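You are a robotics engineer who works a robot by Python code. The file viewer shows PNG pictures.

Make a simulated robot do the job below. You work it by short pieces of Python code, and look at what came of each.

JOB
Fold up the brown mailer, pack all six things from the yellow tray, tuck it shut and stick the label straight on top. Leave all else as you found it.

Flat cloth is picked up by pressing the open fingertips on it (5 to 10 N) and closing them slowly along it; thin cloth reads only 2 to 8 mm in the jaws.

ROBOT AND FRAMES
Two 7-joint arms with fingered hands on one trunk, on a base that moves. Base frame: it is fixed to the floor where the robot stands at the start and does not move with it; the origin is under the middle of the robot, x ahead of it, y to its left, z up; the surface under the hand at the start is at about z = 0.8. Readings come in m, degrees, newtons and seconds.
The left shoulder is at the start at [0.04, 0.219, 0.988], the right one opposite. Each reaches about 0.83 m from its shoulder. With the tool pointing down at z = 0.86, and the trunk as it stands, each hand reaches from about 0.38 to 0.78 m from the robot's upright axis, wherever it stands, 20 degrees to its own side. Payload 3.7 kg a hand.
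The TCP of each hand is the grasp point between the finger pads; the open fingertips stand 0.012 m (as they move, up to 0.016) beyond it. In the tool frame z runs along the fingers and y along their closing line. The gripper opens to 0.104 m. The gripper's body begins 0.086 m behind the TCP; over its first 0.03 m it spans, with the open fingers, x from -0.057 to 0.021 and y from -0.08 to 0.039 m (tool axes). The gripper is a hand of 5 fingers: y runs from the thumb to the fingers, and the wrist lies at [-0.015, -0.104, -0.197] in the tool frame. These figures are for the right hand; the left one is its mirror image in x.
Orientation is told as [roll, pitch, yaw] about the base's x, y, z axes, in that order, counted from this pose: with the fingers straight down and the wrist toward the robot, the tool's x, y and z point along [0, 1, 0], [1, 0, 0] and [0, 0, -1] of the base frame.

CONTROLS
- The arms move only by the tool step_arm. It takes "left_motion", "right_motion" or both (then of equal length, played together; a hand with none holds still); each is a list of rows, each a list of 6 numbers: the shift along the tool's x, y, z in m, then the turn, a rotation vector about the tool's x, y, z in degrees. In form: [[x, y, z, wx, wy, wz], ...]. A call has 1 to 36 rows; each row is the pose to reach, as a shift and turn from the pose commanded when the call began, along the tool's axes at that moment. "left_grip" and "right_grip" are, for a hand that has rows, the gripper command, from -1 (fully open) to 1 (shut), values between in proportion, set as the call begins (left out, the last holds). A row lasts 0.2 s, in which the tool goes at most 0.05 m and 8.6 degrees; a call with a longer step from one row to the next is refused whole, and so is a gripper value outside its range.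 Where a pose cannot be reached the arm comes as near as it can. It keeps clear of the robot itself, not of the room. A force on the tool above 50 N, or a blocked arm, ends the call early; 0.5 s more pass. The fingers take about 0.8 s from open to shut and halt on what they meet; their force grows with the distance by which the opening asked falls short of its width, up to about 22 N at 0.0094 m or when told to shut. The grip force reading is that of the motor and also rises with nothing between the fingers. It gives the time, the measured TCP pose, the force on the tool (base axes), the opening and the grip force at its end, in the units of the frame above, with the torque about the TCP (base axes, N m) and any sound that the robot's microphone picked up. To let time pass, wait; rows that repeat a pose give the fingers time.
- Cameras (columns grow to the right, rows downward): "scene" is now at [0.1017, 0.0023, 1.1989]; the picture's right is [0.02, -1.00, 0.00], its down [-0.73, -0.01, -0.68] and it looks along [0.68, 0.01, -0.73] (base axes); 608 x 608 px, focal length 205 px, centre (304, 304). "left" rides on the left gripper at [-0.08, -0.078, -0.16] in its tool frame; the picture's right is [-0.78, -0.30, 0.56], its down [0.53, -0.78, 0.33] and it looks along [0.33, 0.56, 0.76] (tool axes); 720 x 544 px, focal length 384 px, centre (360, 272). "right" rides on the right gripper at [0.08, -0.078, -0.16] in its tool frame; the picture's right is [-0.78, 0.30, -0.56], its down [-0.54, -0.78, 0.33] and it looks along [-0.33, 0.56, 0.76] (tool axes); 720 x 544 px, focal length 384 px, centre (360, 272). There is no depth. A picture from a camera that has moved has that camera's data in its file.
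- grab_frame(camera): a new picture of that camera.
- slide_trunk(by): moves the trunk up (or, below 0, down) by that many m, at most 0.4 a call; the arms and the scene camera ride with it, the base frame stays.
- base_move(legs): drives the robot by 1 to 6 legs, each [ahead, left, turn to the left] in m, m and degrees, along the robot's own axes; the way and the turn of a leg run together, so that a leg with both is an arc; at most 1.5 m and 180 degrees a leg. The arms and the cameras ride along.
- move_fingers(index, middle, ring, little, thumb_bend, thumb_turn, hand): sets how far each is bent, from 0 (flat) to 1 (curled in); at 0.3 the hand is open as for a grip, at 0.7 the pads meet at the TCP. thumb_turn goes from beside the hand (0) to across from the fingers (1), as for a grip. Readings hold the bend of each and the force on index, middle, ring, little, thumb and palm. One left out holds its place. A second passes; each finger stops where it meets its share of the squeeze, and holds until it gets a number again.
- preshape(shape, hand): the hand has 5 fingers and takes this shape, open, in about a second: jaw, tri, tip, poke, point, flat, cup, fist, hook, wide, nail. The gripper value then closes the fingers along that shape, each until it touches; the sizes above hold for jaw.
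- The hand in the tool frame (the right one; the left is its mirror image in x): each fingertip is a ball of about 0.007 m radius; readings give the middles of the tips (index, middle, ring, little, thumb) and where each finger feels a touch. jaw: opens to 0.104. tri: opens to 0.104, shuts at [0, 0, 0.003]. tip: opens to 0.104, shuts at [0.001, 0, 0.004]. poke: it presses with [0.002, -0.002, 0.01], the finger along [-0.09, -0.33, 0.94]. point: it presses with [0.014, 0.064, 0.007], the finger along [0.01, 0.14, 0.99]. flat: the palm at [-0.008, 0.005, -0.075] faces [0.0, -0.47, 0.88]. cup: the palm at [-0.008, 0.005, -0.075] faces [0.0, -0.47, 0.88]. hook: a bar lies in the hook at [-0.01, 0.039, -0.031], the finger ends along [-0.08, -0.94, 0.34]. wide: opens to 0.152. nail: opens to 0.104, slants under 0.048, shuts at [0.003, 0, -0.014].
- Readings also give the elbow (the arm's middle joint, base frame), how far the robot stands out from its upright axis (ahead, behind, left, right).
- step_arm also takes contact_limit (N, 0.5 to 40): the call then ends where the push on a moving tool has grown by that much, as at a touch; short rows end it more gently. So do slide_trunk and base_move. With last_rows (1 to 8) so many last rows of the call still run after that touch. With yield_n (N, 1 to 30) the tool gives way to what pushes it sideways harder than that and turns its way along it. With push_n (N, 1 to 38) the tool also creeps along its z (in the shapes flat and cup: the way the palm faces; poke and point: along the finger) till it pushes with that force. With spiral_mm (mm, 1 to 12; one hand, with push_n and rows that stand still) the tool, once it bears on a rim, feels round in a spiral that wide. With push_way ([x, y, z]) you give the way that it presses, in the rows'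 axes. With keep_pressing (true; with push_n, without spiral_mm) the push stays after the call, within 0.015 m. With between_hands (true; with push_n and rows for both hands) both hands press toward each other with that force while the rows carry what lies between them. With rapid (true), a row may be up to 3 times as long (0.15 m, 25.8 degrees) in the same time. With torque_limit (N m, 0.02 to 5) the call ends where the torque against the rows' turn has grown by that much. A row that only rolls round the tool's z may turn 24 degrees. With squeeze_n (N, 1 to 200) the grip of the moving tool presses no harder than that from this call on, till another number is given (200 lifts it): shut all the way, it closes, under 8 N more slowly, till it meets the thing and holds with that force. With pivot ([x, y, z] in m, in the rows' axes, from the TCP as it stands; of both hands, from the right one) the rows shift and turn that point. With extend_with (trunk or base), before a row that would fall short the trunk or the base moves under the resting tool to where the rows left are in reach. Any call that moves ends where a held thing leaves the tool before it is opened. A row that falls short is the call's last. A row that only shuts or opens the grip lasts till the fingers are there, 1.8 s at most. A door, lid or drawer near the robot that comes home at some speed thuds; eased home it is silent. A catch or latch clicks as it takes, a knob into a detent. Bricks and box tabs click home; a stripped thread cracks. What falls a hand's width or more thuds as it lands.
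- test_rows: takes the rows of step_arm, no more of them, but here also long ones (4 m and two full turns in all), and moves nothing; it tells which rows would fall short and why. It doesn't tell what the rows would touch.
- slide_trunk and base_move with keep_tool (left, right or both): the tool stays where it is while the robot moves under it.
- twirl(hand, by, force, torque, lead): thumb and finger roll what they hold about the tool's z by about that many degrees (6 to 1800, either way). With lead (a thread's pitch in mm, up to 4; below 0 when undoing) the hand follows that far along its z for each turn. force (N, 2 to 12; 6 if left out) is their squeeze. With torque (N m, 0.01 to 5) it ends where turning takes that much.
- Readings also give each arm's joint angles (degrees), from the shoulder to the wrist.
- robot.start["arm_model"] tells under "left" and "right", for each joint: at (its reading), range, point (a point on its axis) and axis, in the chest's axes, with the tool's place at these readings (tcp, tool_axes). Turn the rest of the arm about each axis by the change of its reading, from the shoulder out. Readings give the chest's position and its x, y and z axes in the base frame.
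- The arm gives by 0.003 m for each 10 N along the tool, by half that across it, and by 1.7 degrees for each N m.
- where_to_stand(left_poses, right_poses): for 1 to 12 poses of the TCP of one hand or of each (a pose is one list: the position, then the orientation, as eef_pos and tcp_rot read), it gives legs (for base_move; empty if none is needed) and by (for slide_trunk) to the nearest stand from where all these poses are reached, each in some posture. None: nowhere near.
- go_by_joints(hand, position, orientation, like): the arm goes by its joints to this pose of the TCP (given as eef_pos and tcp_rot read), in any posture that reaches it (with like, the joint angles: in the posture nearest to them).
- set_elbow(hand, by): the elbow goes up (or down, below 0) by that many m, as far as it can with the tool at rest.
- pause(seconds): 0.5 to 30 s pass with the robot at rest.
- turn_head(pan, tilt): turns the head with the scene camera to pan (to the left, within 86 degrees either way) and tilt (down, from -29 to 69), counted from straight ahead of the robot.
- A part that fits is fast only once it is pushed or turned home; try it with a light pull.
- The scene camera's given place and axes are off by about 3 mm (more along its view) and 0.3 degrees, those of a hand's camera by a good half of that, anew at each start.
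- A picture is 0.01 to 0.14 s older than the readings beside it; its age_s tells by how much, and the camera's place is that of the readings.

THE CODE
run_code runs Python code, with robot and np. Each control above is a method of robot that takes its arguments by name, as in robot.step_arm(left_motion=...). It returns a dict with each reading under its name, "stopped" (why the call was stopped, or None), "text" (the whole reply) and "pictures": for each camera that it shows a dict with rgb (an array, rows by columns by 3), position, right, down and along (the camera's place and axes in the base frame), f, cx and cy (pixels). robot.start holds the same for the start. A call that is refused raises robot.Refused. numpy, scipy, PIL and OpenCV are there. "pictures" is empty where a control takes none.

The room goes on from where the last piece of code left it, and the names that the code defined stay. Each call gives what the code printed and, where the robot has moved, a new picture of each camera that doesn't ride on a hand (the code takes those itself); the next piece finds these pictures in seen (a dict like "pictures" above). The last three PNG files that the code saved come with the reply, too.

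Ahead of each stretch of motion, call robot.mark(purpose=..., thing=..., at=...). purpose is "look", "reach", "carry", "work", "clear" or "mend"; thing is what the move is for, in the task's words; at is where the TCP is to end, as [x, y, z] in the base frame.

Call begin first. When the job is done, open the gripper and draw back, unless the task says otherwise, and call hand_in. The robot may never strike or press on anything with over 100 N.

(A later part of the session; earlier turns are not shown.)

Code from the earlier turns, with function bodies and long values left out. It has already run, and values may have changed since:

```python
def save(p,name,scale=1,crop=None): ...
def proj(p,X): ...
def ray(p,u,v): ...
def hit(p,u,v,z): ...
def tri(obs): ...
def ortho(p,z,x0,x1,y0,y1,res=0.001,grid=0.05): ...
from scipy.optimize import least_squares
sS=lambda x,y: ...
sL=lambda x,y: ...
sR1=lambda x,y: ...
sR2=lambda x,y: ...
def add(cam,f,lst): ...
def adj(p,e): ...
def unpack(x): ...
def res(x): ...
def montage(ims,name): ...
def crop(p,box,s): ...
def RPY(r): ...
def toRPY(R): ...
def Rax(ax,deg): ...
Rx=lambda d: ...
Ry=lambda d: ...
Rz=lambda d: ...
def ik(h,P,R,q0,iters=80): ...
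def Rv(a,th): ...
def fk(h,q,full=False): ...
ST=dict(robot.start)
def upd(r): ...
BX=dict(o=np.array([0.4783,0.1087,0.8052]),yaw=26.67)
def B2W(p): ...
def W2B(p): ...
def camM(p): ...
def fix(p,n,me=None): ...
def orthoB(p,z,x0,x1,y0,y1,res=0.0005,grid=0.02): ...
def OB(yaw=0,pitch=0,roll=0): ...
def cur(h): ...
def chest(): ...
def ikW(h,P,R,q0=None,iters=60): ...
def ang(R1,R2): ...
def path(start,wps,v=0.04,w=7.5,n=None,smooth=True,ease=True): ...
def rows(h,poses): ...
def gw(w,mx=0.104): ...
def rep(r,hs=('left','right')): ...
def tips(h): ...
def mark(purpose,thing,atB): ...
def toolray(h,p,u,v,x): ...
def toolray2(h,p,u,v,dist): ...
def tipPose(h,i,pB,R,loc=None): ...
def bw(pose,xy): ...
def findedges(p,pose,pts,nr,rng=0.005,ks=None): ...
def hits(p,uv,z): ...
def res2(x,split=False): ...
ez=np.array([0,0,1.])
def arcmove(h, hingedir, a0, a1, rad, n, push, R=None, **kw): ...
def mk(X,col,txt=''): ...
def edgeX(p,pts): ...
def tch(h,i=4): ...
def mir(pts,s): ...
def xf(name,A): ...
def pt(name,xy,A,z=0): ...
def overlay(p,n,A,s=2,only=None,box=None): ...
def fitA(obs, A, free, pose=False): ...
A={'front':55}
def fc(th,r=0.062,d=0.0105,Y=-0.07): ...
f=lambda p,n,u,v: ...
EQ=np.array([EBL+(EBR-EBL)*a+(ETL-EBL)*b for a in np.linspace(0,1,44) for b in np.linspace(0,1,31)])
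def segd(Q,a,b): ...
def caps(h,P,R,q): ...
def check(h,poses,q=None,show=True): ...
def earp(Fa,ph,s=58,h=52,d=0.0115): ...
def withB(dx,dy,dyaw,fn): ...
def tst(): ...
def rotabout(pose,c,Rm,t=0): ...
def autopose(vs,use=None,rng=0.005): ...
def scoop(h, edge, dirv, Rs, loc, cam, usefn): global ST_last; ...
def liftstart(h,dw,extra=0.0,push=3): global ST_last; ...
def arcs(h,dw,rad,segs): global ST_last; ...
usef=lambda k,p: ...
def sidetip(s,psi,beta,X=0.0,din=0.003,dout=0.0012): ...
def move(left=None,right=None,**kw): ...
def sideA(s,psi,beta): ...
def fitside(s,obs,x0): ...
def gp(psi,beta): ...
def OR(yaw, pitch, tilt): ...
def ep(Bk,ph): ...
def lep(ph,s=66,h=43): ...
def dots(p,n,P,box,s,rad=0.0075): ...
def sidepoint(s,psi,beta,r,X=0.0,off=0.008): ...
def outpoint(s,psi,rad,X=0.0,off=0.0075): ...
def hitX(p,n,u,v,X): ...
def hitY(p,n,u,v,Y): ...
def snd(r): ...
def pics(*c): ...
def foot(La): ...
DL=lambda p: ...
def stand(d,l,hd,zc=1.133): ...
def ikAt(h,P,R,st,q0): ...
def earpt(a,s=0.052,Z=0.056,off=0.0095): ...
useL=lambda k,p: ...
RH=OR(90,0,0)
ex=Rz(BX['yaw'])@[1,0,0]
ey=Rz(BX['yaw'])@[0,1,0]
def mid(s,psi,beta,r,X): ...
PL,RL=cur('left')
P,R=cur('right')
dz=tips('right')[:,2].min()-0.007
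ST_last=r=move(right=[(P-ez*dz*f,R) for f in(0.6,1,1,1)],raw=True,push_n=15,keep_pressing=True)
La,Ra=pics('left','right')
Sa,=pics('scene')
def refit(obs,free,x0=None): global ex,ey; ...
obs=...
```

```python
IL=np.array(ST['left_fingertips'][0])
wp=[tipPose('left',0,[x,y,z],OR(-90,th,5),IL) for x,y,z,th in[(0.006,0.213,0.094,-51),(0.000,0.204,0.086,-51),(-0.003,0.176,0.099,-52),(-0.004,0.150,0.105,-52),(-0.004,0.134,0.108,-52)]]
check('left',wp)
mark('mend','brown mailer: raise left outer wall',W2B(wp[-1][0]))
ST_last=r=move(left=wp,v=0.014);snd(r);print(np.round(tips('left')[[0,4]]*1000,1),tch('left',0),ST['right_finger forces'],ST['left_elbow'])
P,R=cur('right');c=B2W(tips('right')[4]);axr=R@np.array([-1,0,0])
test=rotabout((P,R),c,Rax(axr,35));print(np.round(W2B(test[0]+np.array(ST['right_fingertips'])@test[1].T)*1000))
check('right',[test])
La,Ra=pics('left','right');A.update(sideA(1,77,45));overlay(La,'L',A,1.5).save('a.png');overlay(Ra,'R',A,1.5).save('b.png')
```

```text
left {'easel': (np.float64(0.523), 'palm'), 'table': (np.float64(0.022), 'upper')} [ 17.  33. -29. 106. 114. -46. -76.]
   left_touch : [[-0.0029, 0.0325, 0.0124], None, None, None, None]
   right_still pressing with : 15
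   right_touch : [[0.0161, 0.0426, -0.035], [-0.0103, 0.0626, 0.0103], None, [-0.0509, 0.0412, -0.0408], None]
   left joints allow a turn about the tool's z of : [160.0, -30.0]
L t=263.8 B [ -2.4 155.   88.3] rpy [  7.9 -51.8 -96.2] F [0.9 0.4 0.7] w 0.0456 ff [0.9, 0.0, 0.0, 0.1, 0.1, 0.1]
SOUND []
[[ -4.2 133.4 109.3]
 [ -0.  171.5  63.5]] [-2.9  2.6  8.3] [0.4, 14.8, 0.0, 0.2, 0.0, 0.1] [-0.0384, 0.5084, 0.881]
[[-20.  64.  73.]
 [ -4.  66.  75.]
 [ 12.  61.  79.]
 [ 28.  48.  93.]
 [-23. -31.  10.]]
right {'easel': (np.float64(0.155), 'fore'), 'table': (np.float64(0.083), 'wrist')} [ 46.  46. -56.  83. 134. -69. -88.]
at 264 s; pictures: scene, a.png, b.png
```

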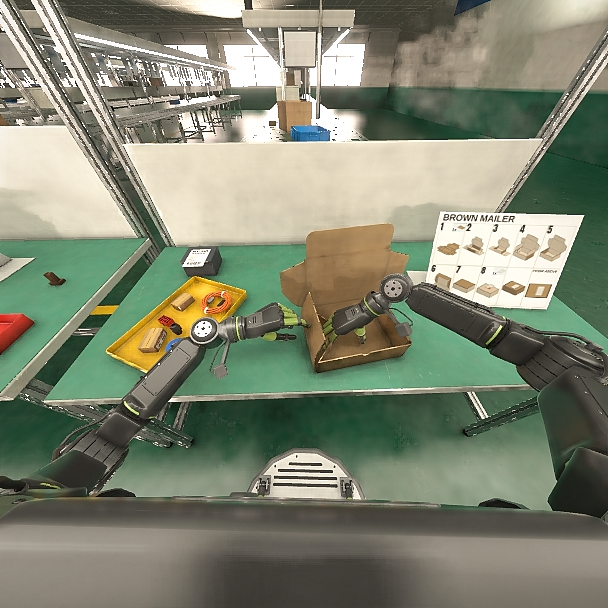

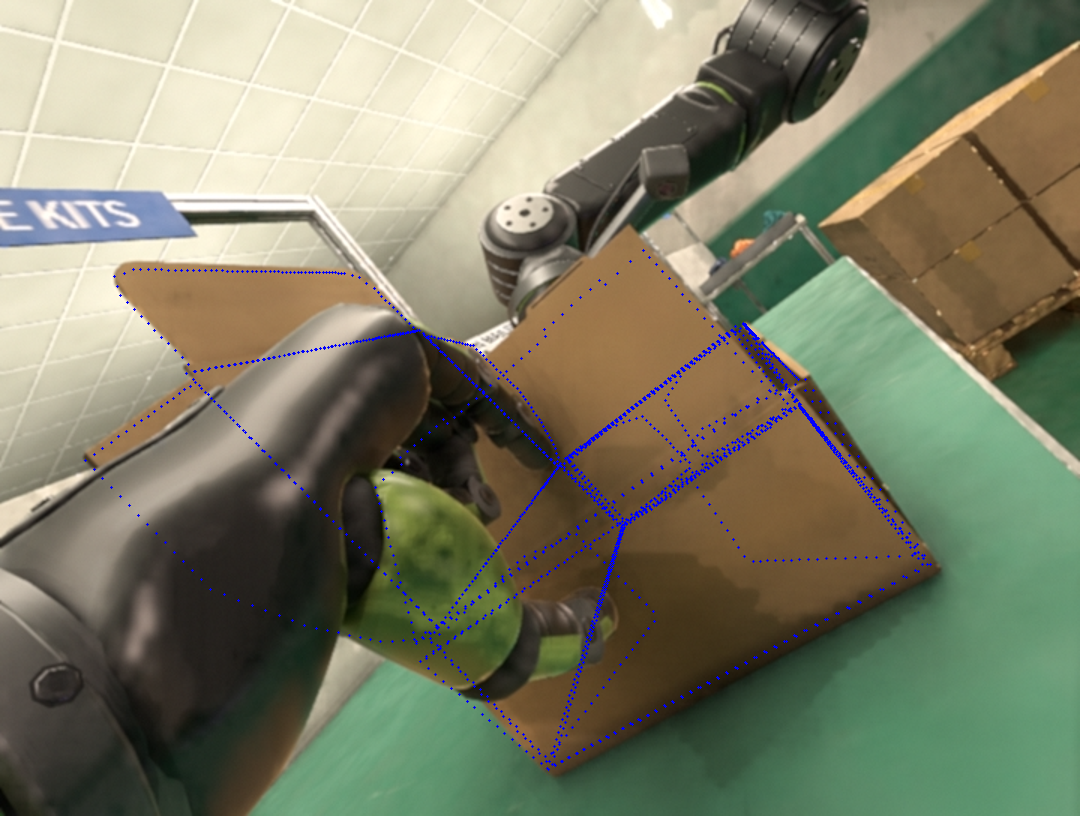

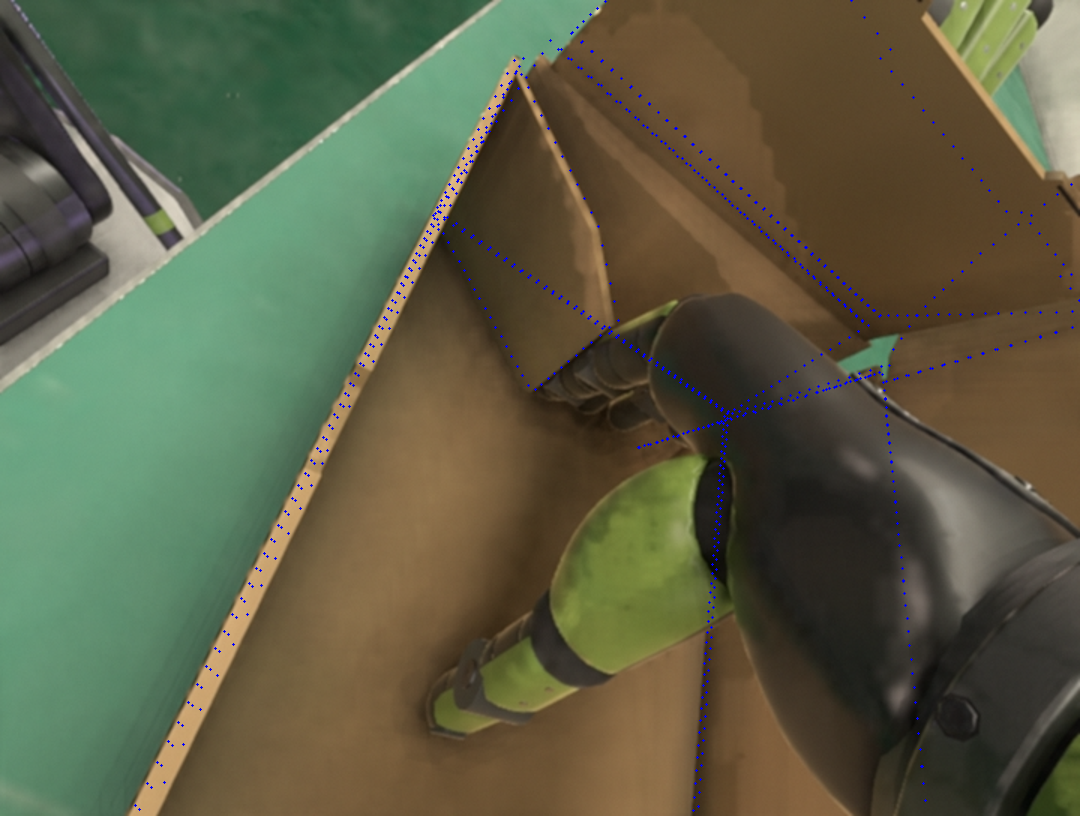

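```python
P,R=cur('right');c=B2W(tips('right')[4]);axr=R@np.array([-1,0,0])
ps=[rotabout((P,R),c,Rax(axr,a),t=-ez*0.002) for a in(1.5,5,11,17,23,29,34,36,36)]
mark('clear','brown mailer: left ears',W2B(ps[-1][0]))
ST_last=r=move(right=ps,raw=True,push_n=12,push_way=[float(x) for x in R.T@-ez],keep_pressing=True);snd(r)
print(np.round(tips('right')*1000,1),np.round(tips('left')[[0,4]]*1000,1),ST['left_finger forces'])
La,Ra,Sa=pics('left','right','scene');A.update(sideA(1,82,32));A['feL']=88;A['beL']=88;overlay(La,'L',A,1.5).save('a.png');overlay(Ra,'R',A,1.5).save('b.png');crop(Sa,(260,240,440,390),5.5).save('c.png')
```

```text
left_touch : [[-0.0024, 0.0318, 0.0126], None, None, None, None]
   right_still pressing with : 12
   right_touch : [None, None, None, None, [0.0038, -0.0666, 0.0058]]
   right joints allow a turn about the tool's z of : [50.0, -110.0]
R t=266.6 B [-16.9  13.2  39.5] rpy [  0.4 -32.2  84.5] F [-1.3 -4.4 21.4] w 0.0977 ff [0.0, 0.0, 0.0, 0.0, 22.2, 0.2]
SOUND []
[[-18.6  64.   68. ]
 [ -1.3  64.9  68.9]
 [ 14.7  59.5  71. ]
 [ 29.7  47.   86.9]
 [-22.4 -34.6   6.8]] [[ -5.1 134.6 107.8]
 [ -0.6 171.5  62.4]] [0.8, 0.0, 0.1, 0.1, 0.1, 0.0]
at 267 s; pictures: scene, a.png, b.png, c.png
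```

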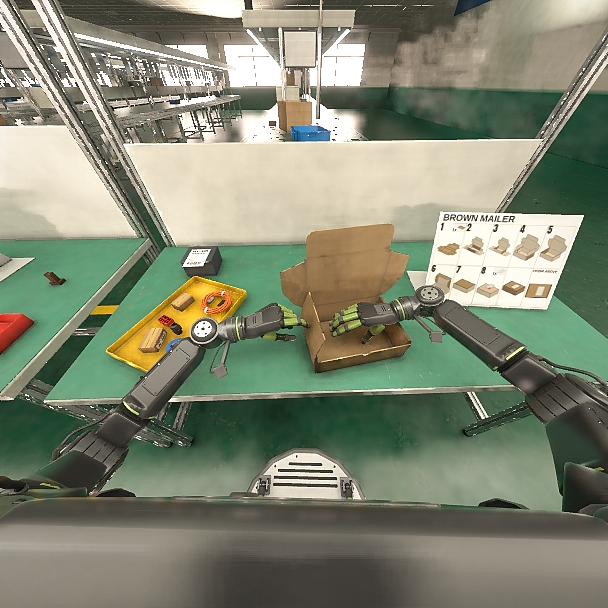

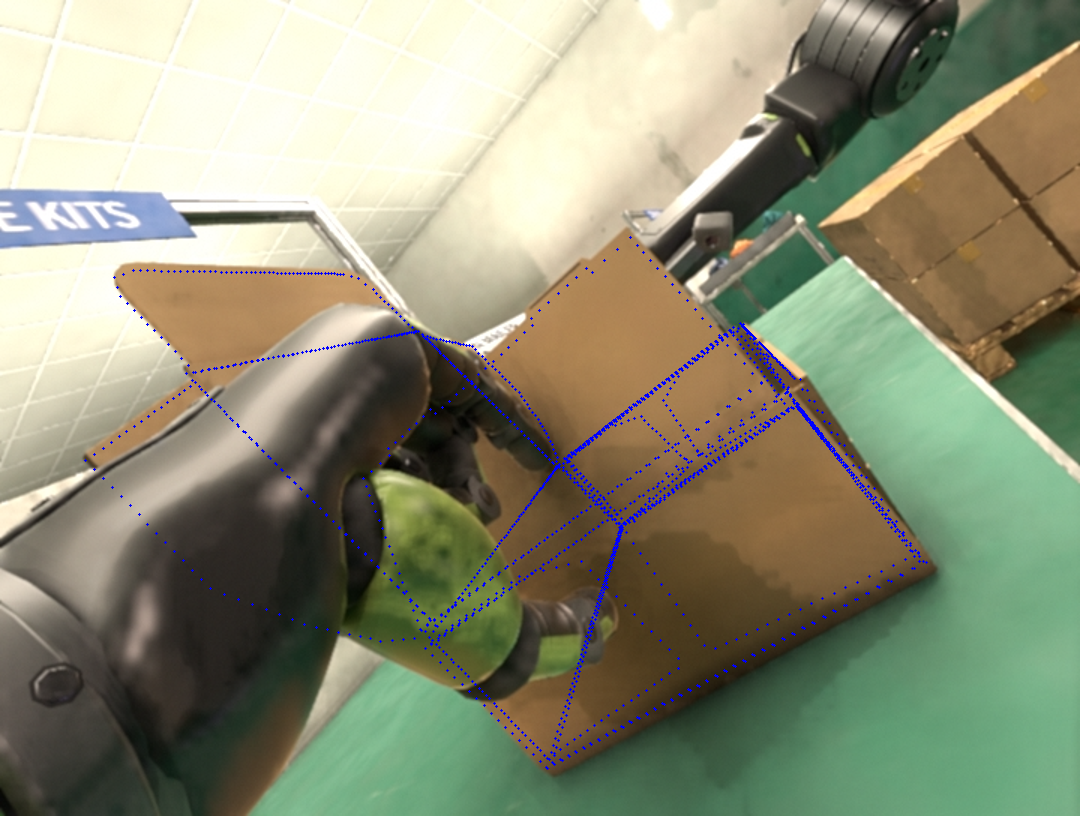

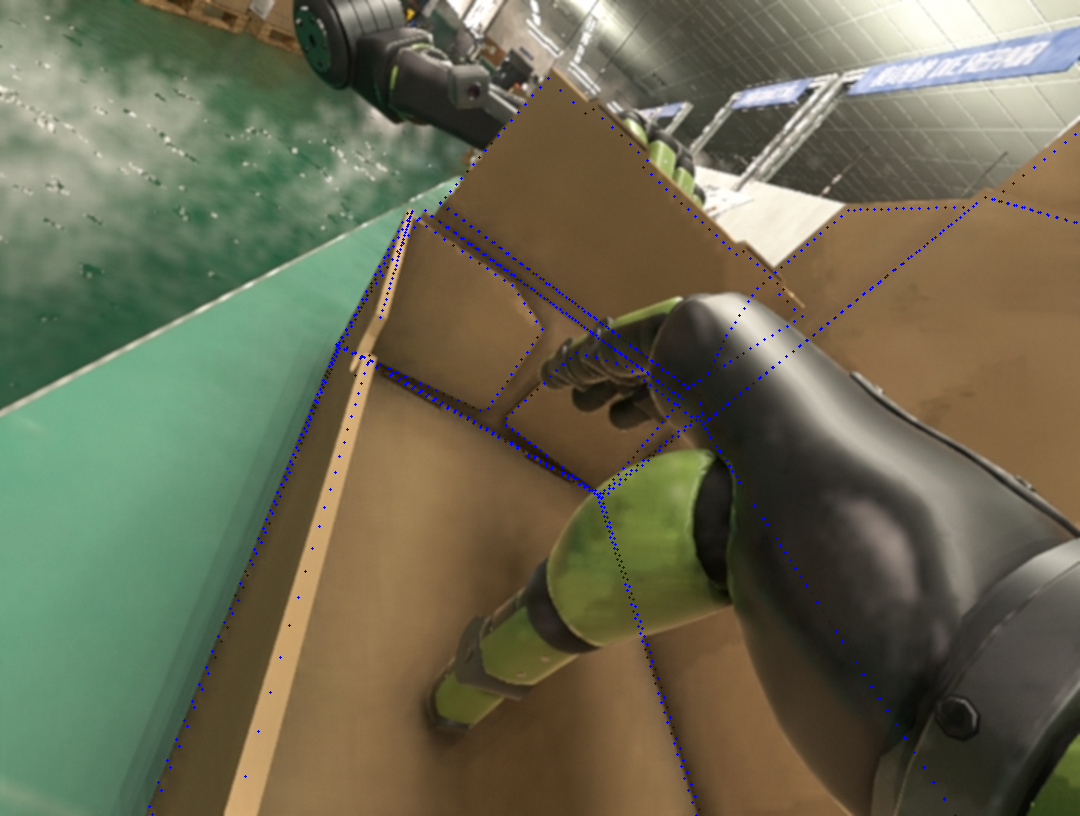

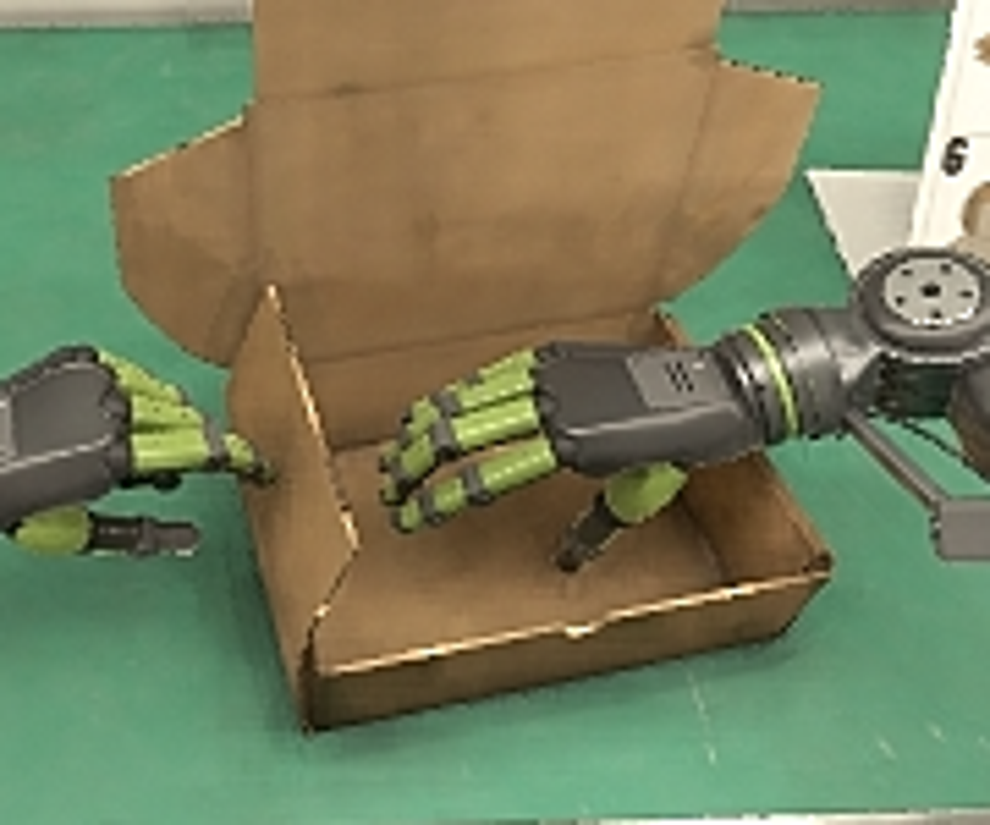

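```python
mark('clear','brown mailer: left inner wall',W2B(cur('right')[0]))
ST_last=r=upd(robot.move_fingers(index=0.8,middle=0.8,ring=0.8,little=0.8,hand='right'));snd(r);print(np.round(tips('right')*1000,1),ST['right_finger forces'])
TL=np.array(ST['left_fingertips'][4]);print(TL)
wp=[tipPose('left',4,[-0.003,y,z],OR(-90,th,5),TL) for y,z,th in[(0.152,0.060,-52),(0.1375,0.057,-48),(0.1365,0.053,-34),(0.1365,0.049,-20),(0.136,0.045,-4)]]
check('left',wp)
mark('work','brown mailer: roll left inner wall',W2B(wp[-1][0]))
ST_last=r=move(left=wp[:4],v=0.012,w=5);snd(r)
print(np.round(tips('left')[[0,4]]*1000,1),tch('left',4),tch('left',0),ST['right_finger forces'])
La,Ra,Sa=pics('left','right','scene');A.update(sideA(1,90,100));overlay(La,'L',A,1.5).save('a.png');overlay(Ra,'R',A,1.5).save('b.png')
```

```text
SOUND []
[[-23.4  22.2  43.6]
 [ -5.3  19.   49.4]
 [ 11.4  18.   47.2]
 [ 28.2  14.3  56.2]
 [-21.5 -34.4   8.3]] [0.0, 0.1, 0.1, 0.0, 14.5, 0.1]
[ 0.0003 -0.0298  0.0023]
left {'easel': (np.float64(0.406), 'palm'), 'table': (np.float64(0.018), 'upper')} [ 52.  26. -61. 107.  63. -67. -12.]
   left_touch : [[-0.001, 0.0272, 0.0098], None, None, None, [0.0001, -0.0235, 0.0055]]
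   right_touch : [None, None, None, None, [-0.002, -0.0596, 0.0082]]
   left joints allow a turn about the tool's z of : [180.0, -110.0]
L t=271.1 B [ -4.4 109.8  64.1] rpy [  5.6 -20.1 -91.8] F [0.4 3.8 3.6] w 0.0437 ff [2.8, 0.0, 0.0, 0.0, 2.5, 0.1]
SOUND []
[[ -5.1  81.6  70.3]
 [ -3.4 135.9  51.4]] [0.2 5.4 2.6] [-0.8 -1.4  5.9] [0.1, 0.0, 0.1, 0.0, 12.8, 0.0]
at 271 s; pictures: scene, a.png, b.png
```

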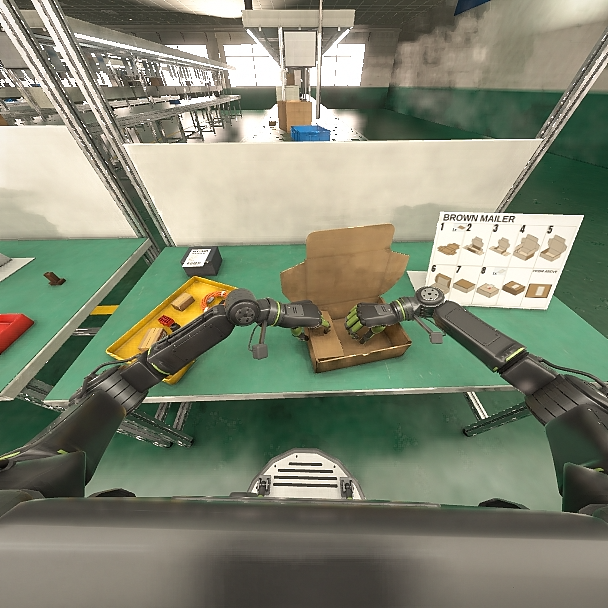

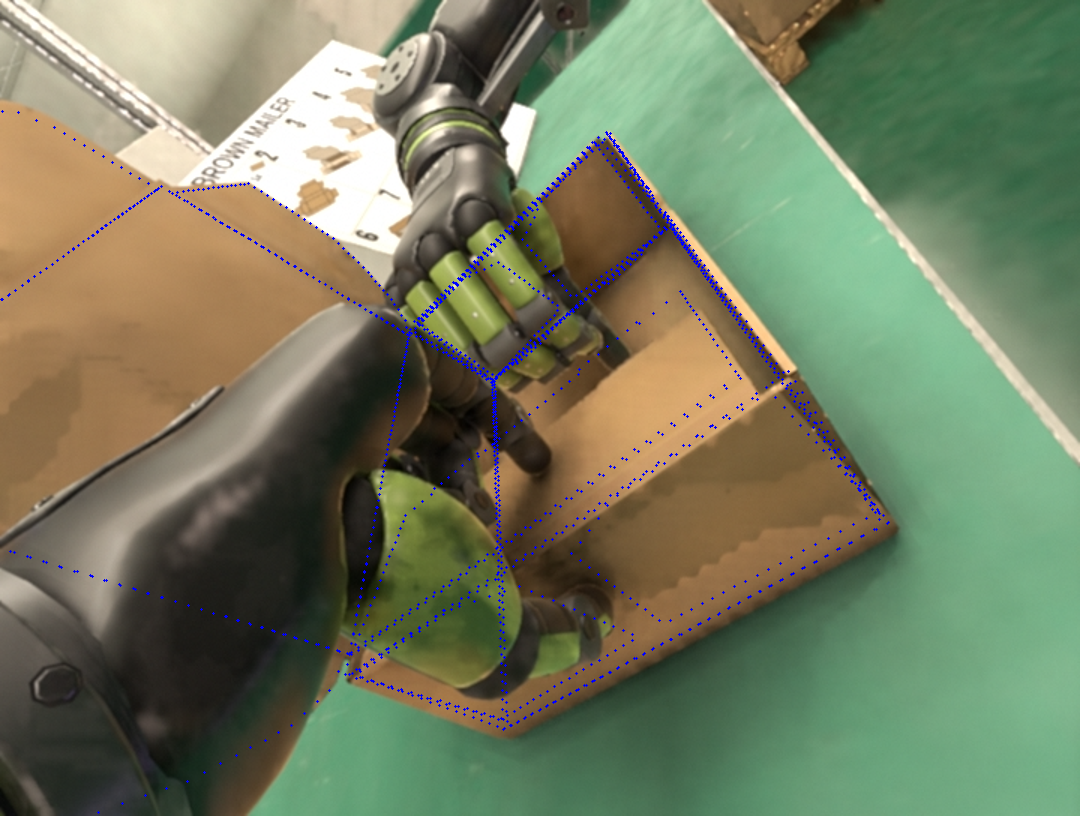

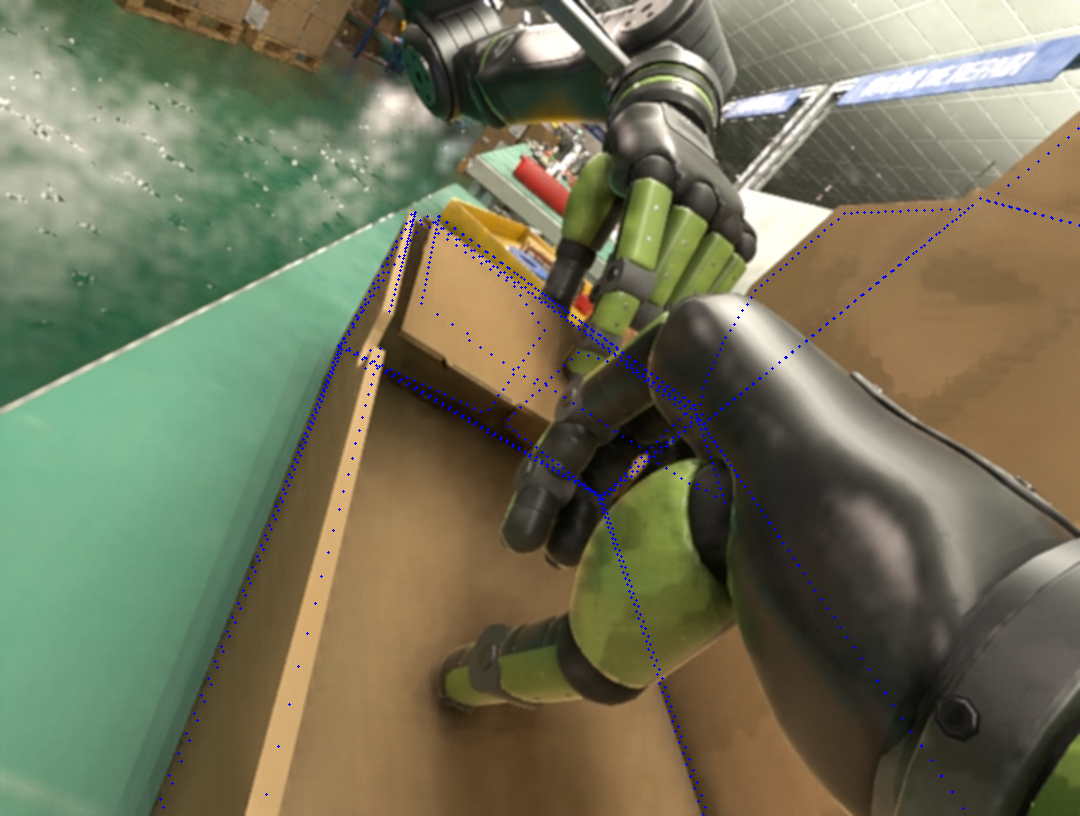

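```python
mark('work','brown mailer: press left inner wall against the ears',[-0.002,0.1225,0.048])
ST_last=r=move(left=wp[4:],v=0.012,w=5,quiet=True)
P,R=cur('left');print(np.round(W2B(P)*1000,1),np.round(tips('left')[[0,4]]*1000,1),ST['left_finger forces'])
T=B2W([W2B(P)[0],0.1225,0.048])
ST_last=r=move(left=[(P+(T-P)*min(1,(k+1)/15),R) for k in range(17)],raw=True,lg=1,squeeze_n=9);snd(r)
print(np.round(tips('left')[[0,4]]*1000,1),tch('left',4),tch('left',0),ST['left_bend'],ST['right_finger forces'])
La,Ra=pics('left','right');overlay(La,'L',A,1.5,only=['base','outL','front']).save('a.png');crop(Ra,(230,120,470,360),4).save('b.png')
```

```text
[ -3.5 105.3  47.8] [[ -3.6  76.5  46. ]
 [ -2.3 134.8  42.3]] [2.9, 0.1, 0.0, 0.1, 4.4, 0.0]
   left_mean force : [1.42, 0.31, -0.35]
   left_touch : [[-0.0011, 0.0115, 0.0037], None, None, None, [-0.0003, -0.0076, 0.0021]]
   right_mean force : [1.3, -2.62, 12.96]
   right_touch : [None, None, None, None, [-0.0021, -0.0572, 0.0085]]
   left joints allow a turn about the tool's z of : [170.0, -100.0]
L t=276.4 B [ -1.1 123.6  46.2] rpy [  5.1  -4.  -90.4] F [ 1.9 -1.8  0.5] w 0.021 ff [6.1, 0.0, 0.0, 0.1, 5.9, 0.0]
SOUND []
[[ -2.  108.7  44.6]
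 [ -0.3 136.6  42.9]] [-0.8  5.6 -0.3] [-0.1 -3.3  1.1] [0.64, 1.0, 1.0, 1.0, 0.63, 1.0] [0.1, 0.0, 0.0, 0.0, 13.0, 0.0]
at 276 s; pictures: scene, a.png, b.png
```

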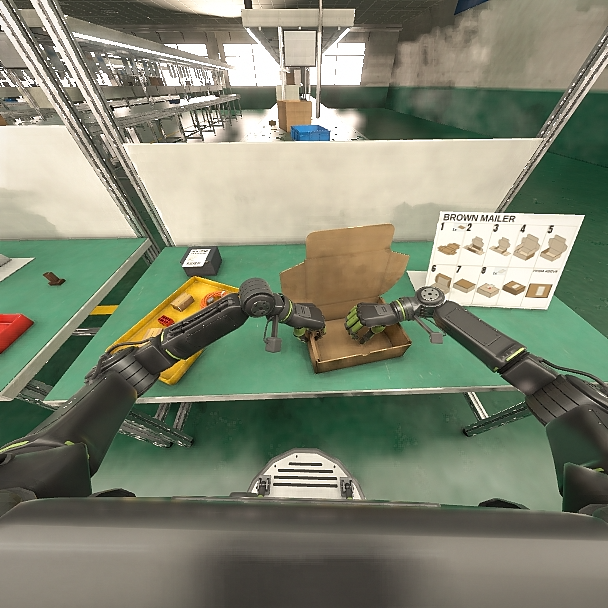

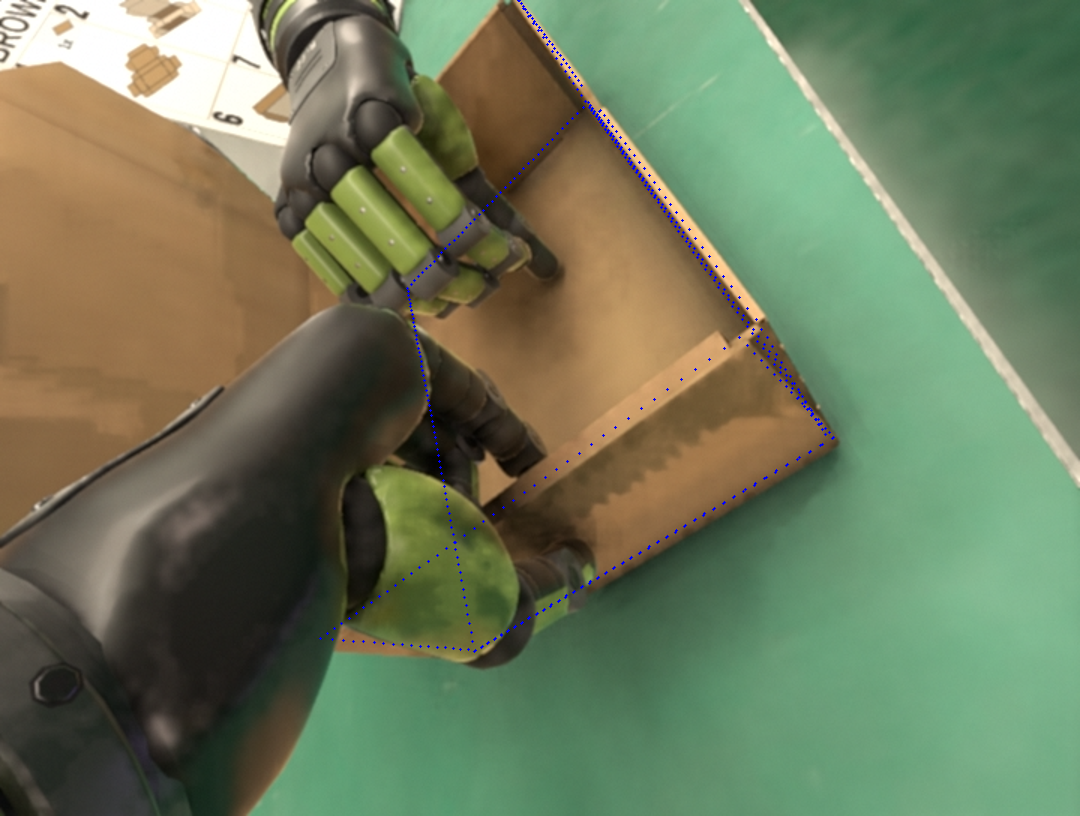

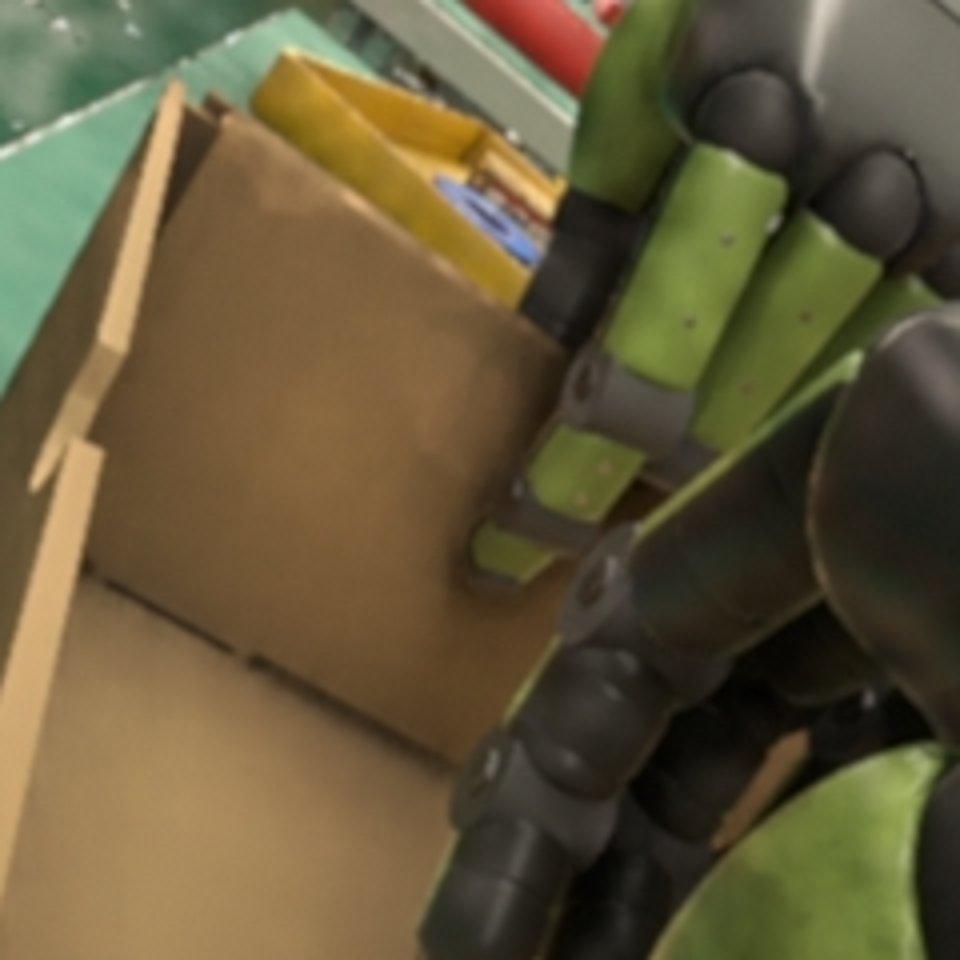

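```python
P,R=cur('left')
ST_last=r=move(left=[(P,R)]*7,raw=True,lg=1,squeeze_n=16);snd(r)
print(np.round(tips('left')[[0,4]]*1000,1),tch('left',4),tch('left',0),ST['left_bend'],ST['right_finger forces'])
La,Ra=pics('left','right');crop(La,(400,170,600,340),5).save('a.png');crop(Ra,(230,120,470,360),4).save('b.png')
```

```text
left_mean force : [1.02, 1.32, 0.08]
   left_touch : [[-0.0014, 0.0096, 0.0043], None, None, None, [-0.0003, -0.0071, 0.0017]]
   right_mean force : [0.98, -2.72, 13.36]
   right_touch : [None, None, None, None, [-0.0005, -0.0583, 0.008]]
   left joints allow a turn about the tool's z of : [170.0, -100.0]
L t=277.9 B [ -1.2 124.1  46.2] rpy [  5.1  -4.  -90.4] F [ 2.1  0.9 -0.3] w 0.0186 ff [10.7, 0.0, 0.1, 0.0, 12.2, 0.0]
SOUND []
[[ -0.6 109.2  43.7]
 [ -0.4 137.1  42.9]] [-0.8  6.1 -0.7] [-1.8 -5.1  0.7] [0.65, 1.0, 1.0, 1.0, 0.64, 1.0] [0.1, 0.0, 0.0, 0.1, 13.1, 0.0]
at 278 s; pictures: scene, a.png, b.png
```

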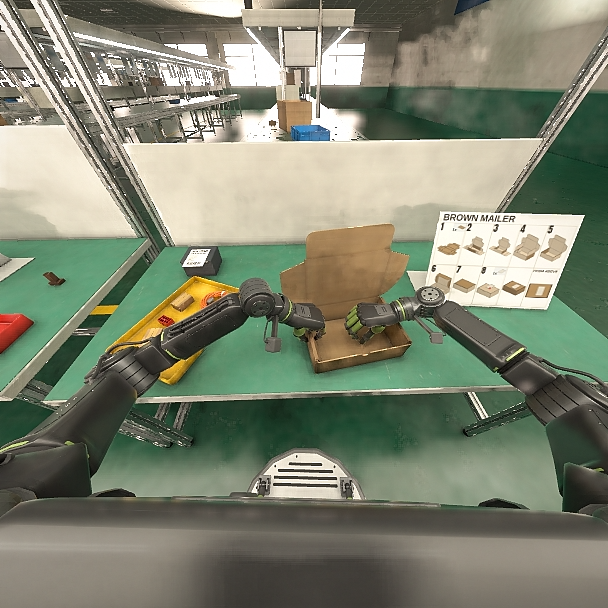

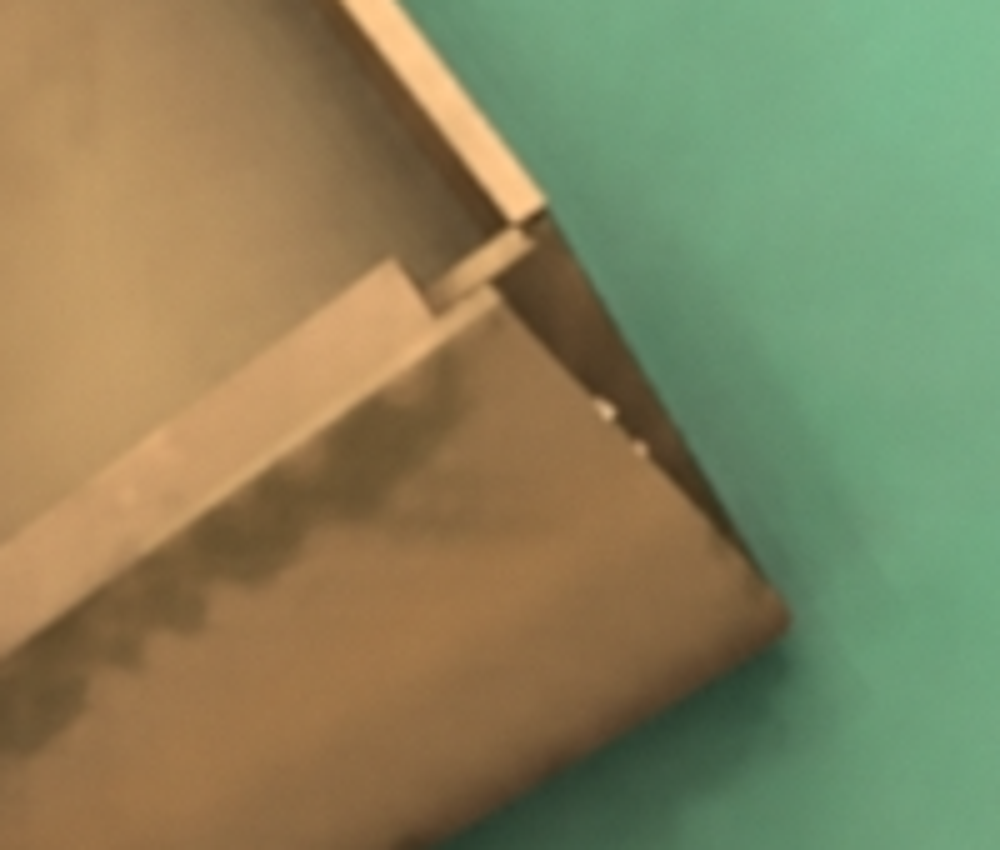

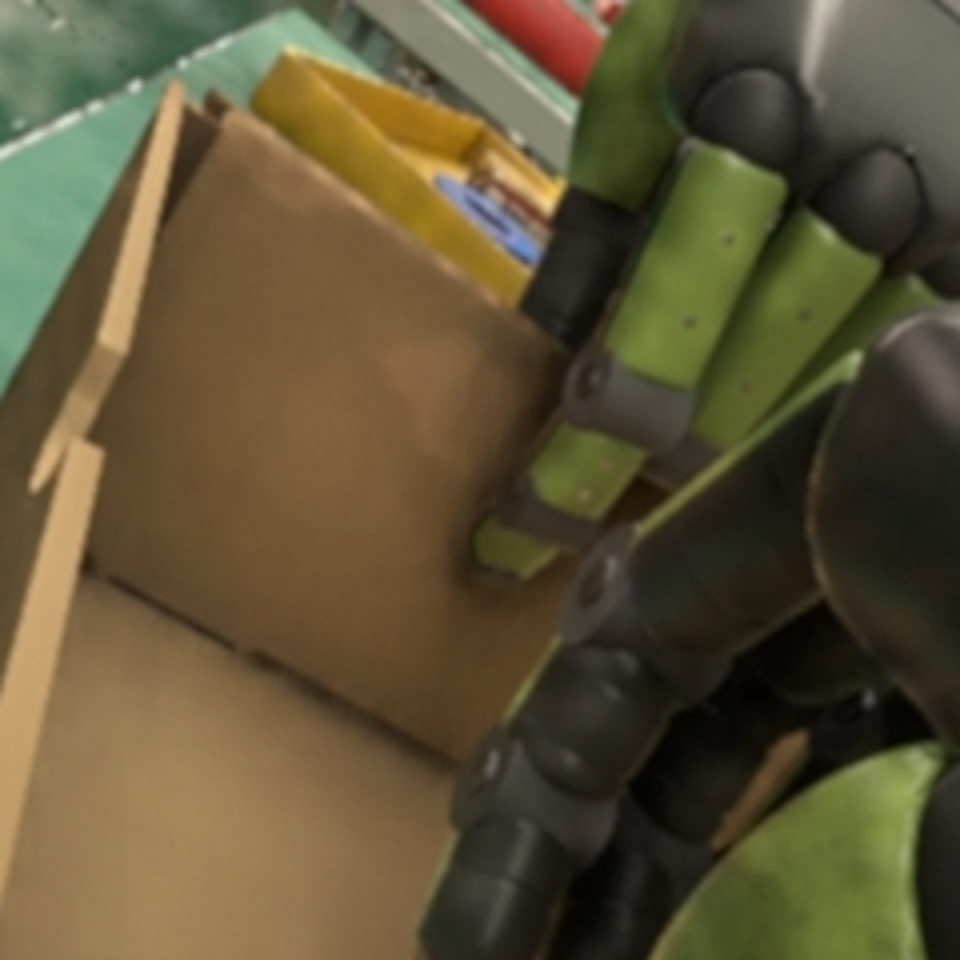

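```python
P,R=cur('left');c=P+R@np.array([0,-0.007,0.002]);axl=R@np.array([-1,0,0])
ps=[rotabout((P,R),c,Rax(axl,a)) for a in(0,1,3,6,9,12,14,14,14)]
print(np.round(toRPY(Rz(-BX['yaw'])@ps[-1][1]),1))
mark('work','brown mailer: press left inner wall against the ears',W2B(ps[-1][0]))
ST_last=r=move(left=ps,raw=True,lg=1,squeeze_n=200);snd(r)
print(np.round(tips('left')[[0,4]]*1000,1),tch('left',4),tch('left',0),ST['left_bend'],ST['right_finger forces'])
La,Ra=pics('left','right');crop(La,(400,170,600,340),5).save('a.png');crop(Ra,(230,120,470,360),4).save('b.png')
```

```text
[  5.3 -17.9 -91.7]
   left_mean force : [-0.64, 3.8, 0.04]
   left_touch : [[-0.004, 0.0071, 0.0015], [0.0097, 0.0106, -0.0282], None, None, [-0.0015, -0.0062, 0.0029]]
   right_mean force : [0.43, -3.41, 13.42]
   right_touch : [None, None, None, None, [-0.002, -0.0589, 0.0083]]
   left joints allow a turn about the tool's z of : [180.0, -120.0]
L t=279.8 B [ -1.9 125.5  46.3] rpy [  5.4 -17.2 -91.6] F [0.8 4.8 0.2] w 0.0142 ff [13.7, 5.8, 0.0, 0.0, 21.2, 0.1]
SOUND []
[[ -6.3 114.4  45.9]
 [ -4.5 136.   41.6]] [1.5 5.1 1.8] [ 0.4 -3.5 -1.8] [0.68, 1.0, 1.0, 1.0, 0.64, 1.0] [0.0, 0.0, 0.1, 0.0, 13.2, 0.0]
at 280 s; pictures: scene, a.png, b.png
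```

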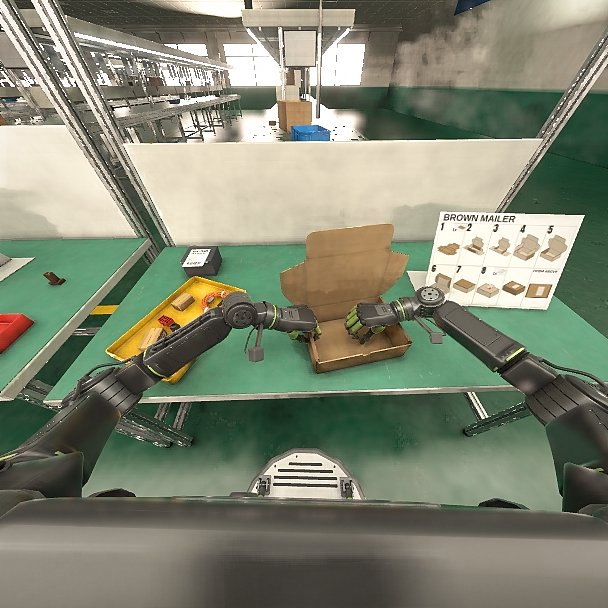

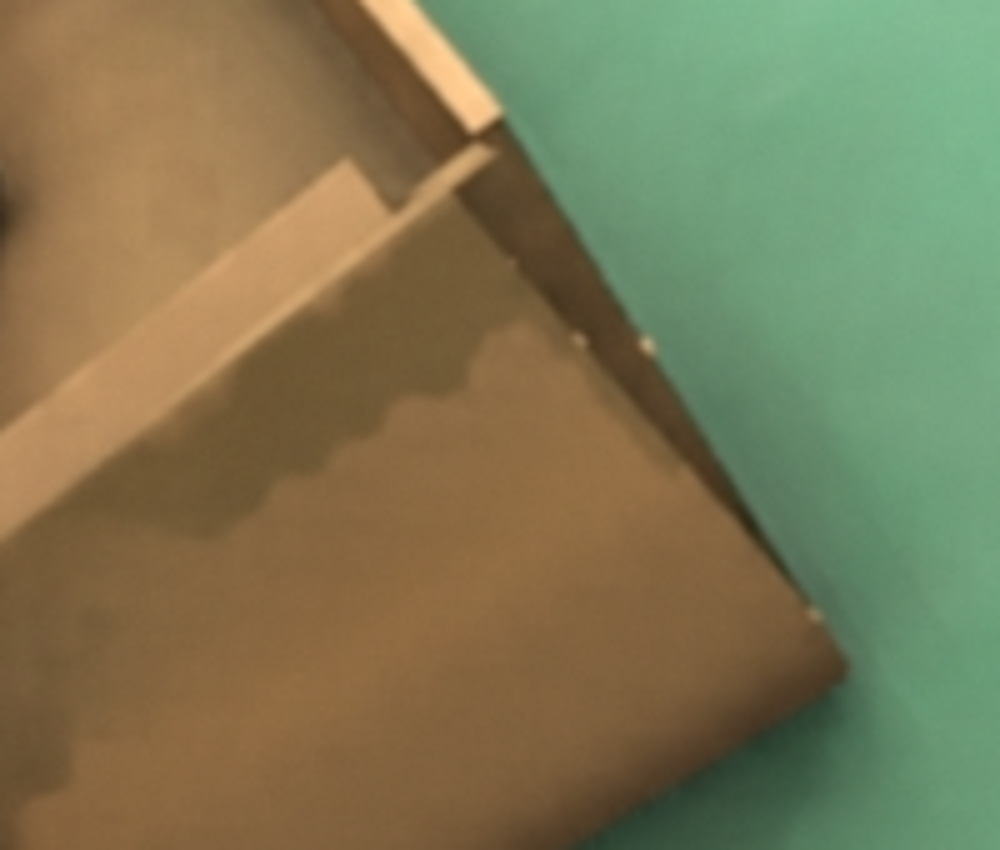

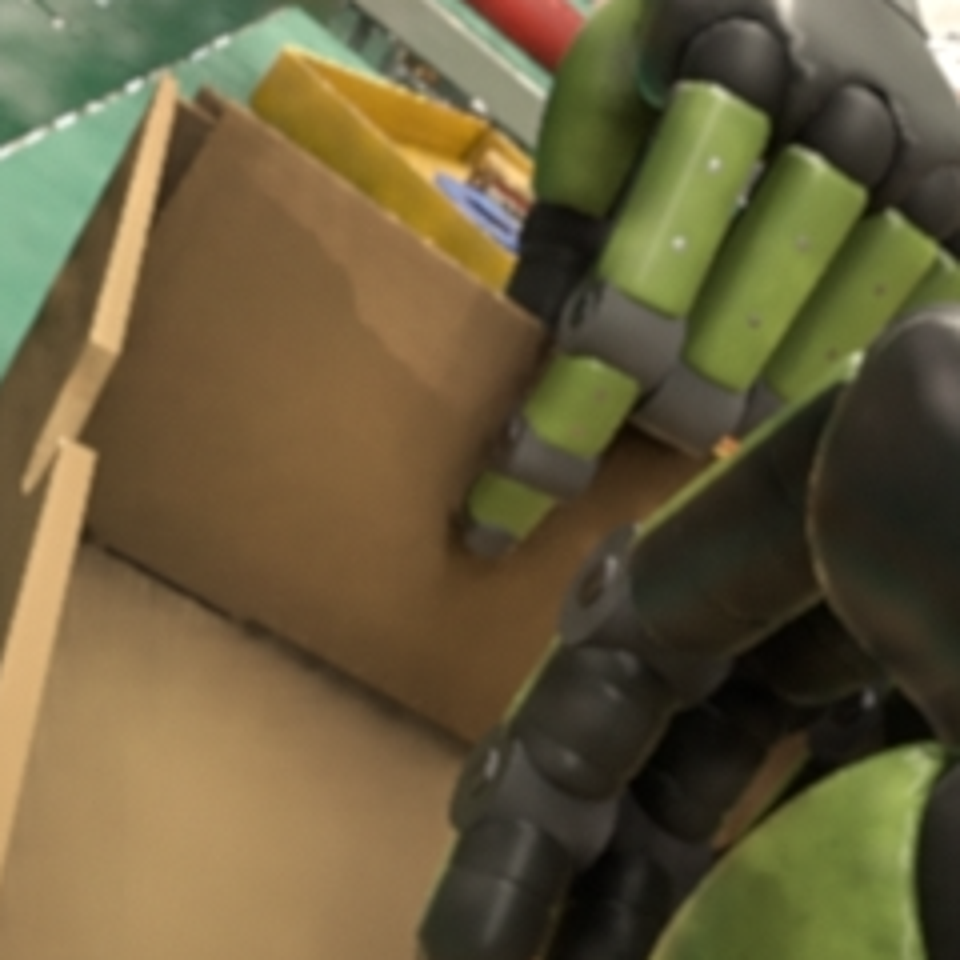

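```python
c=fix(Ra,'R')
for u,v in[(105,550),(240,626),(420,722)]: print(np.round(W2B(hit(c,230+u/4,120+v/4,0.803))*1000,1))
for u,v in[(105,580),(240,652)]: print('before',np.round(W2B(hit(c,230+u/4,120+v/4,0.803))*1000,1))
print('F top-left',np.round(W2B(hit(c,230+170/4,120+78/4,0.803+0.073))*1000,1), np.round(W2B(c['position'])*1000))
crop(Ra,(245,240,355,320),10).save('a.png')
```

```text
[-58.8 111.8   0. ]
[-30.6 111.9   0. ]
[ 11.2 114.    0. ]
before [-57.7 102.3   0. ]
before [-30.3 103.3   0. ]
F top-left [-92.2 123.4  73. ] [-109. -134.  130.]
at 280 s; pictures: a.png
```

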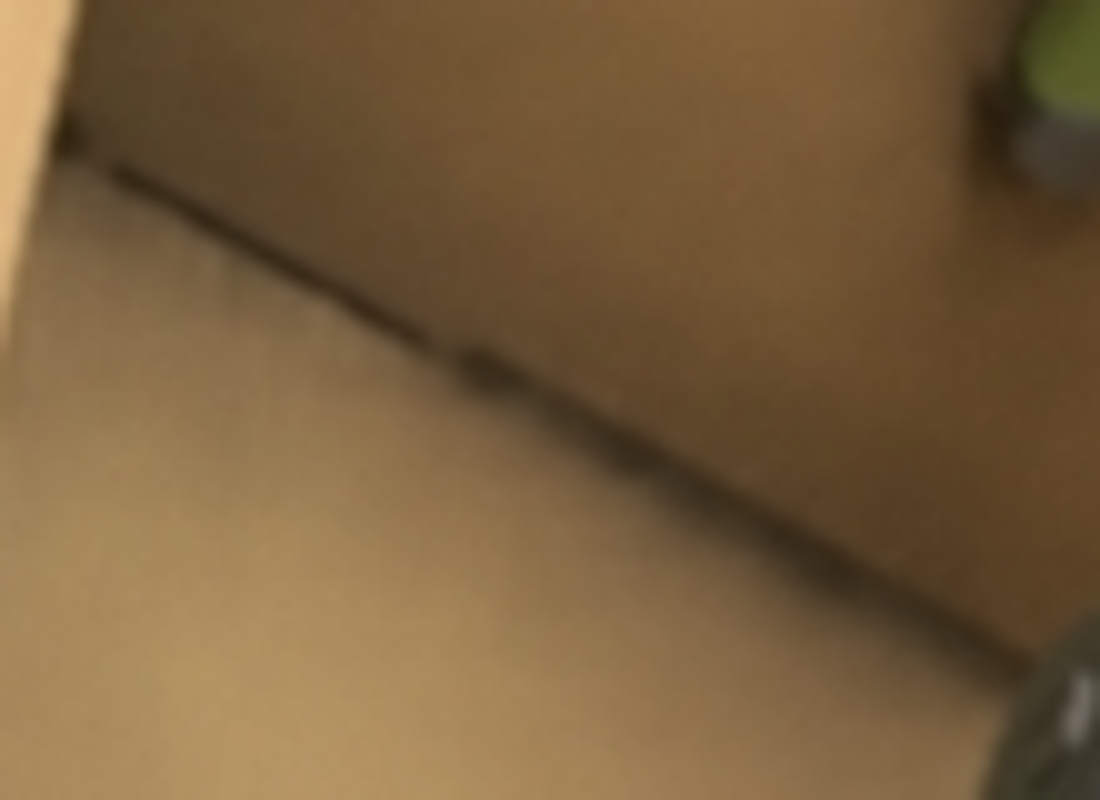

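```python
P,R=cur('left')
ST_last=r=move(left=[(P+ez*d,R) for d in(0.001,0.002,0.003,0.004,0.0045,0.0045,0.0045)],raw=True,lg=1);snd(r)
print(np.round(tips('left')[[0,4]]*1000,1),tch('left',4),tch('left',0),ST['left_bend'],ST['right_finger forces'])
La,Ra=pics('left','right');crop(Ra,(230,120,470,360),4).save('b.png');crop(Ra,(245,240,355,320),10).save('a.png')
```

```text
left_mean force : [-0.71, 3.61, 0.05]
   left_touch : [[-0.0046, 0.004, 0.0007], [0.0104, 0.0101, -0.0281], None, None, [-0.0024, -0.0057, 0.0037]]
   right_mean force : [0.41, -3.26, 14.27]
   right_touch : [None, None, None, None, [-0.0024, -0.0583, 0.0076]]
   left joints allow a turn about the tool's z of : [180.0, -110.0]
L t=281.3 B [ -1.4 127.1  47.4] rpy [  5.3 -17.3 -91.7] F [ 1.5  3.  -0.1] w 0.0132 ff [14.0, 0.6, 0.0, 0.1, 17.1, 0.0]
SOUND []
[[ -5.6 118.6  47.7]
 [ -3.9 137.6  42.7]] [0.6 5.6 2.6] [-0.4 -4.4 -1.2] [0.7, 1.0, 1.0, 1.0, 0.65, 1.0] [0.1, 0.1, 0.1, 0.0, 14.3, 0.1]
at 281 s; pictures: scene, b.png, a.png
```

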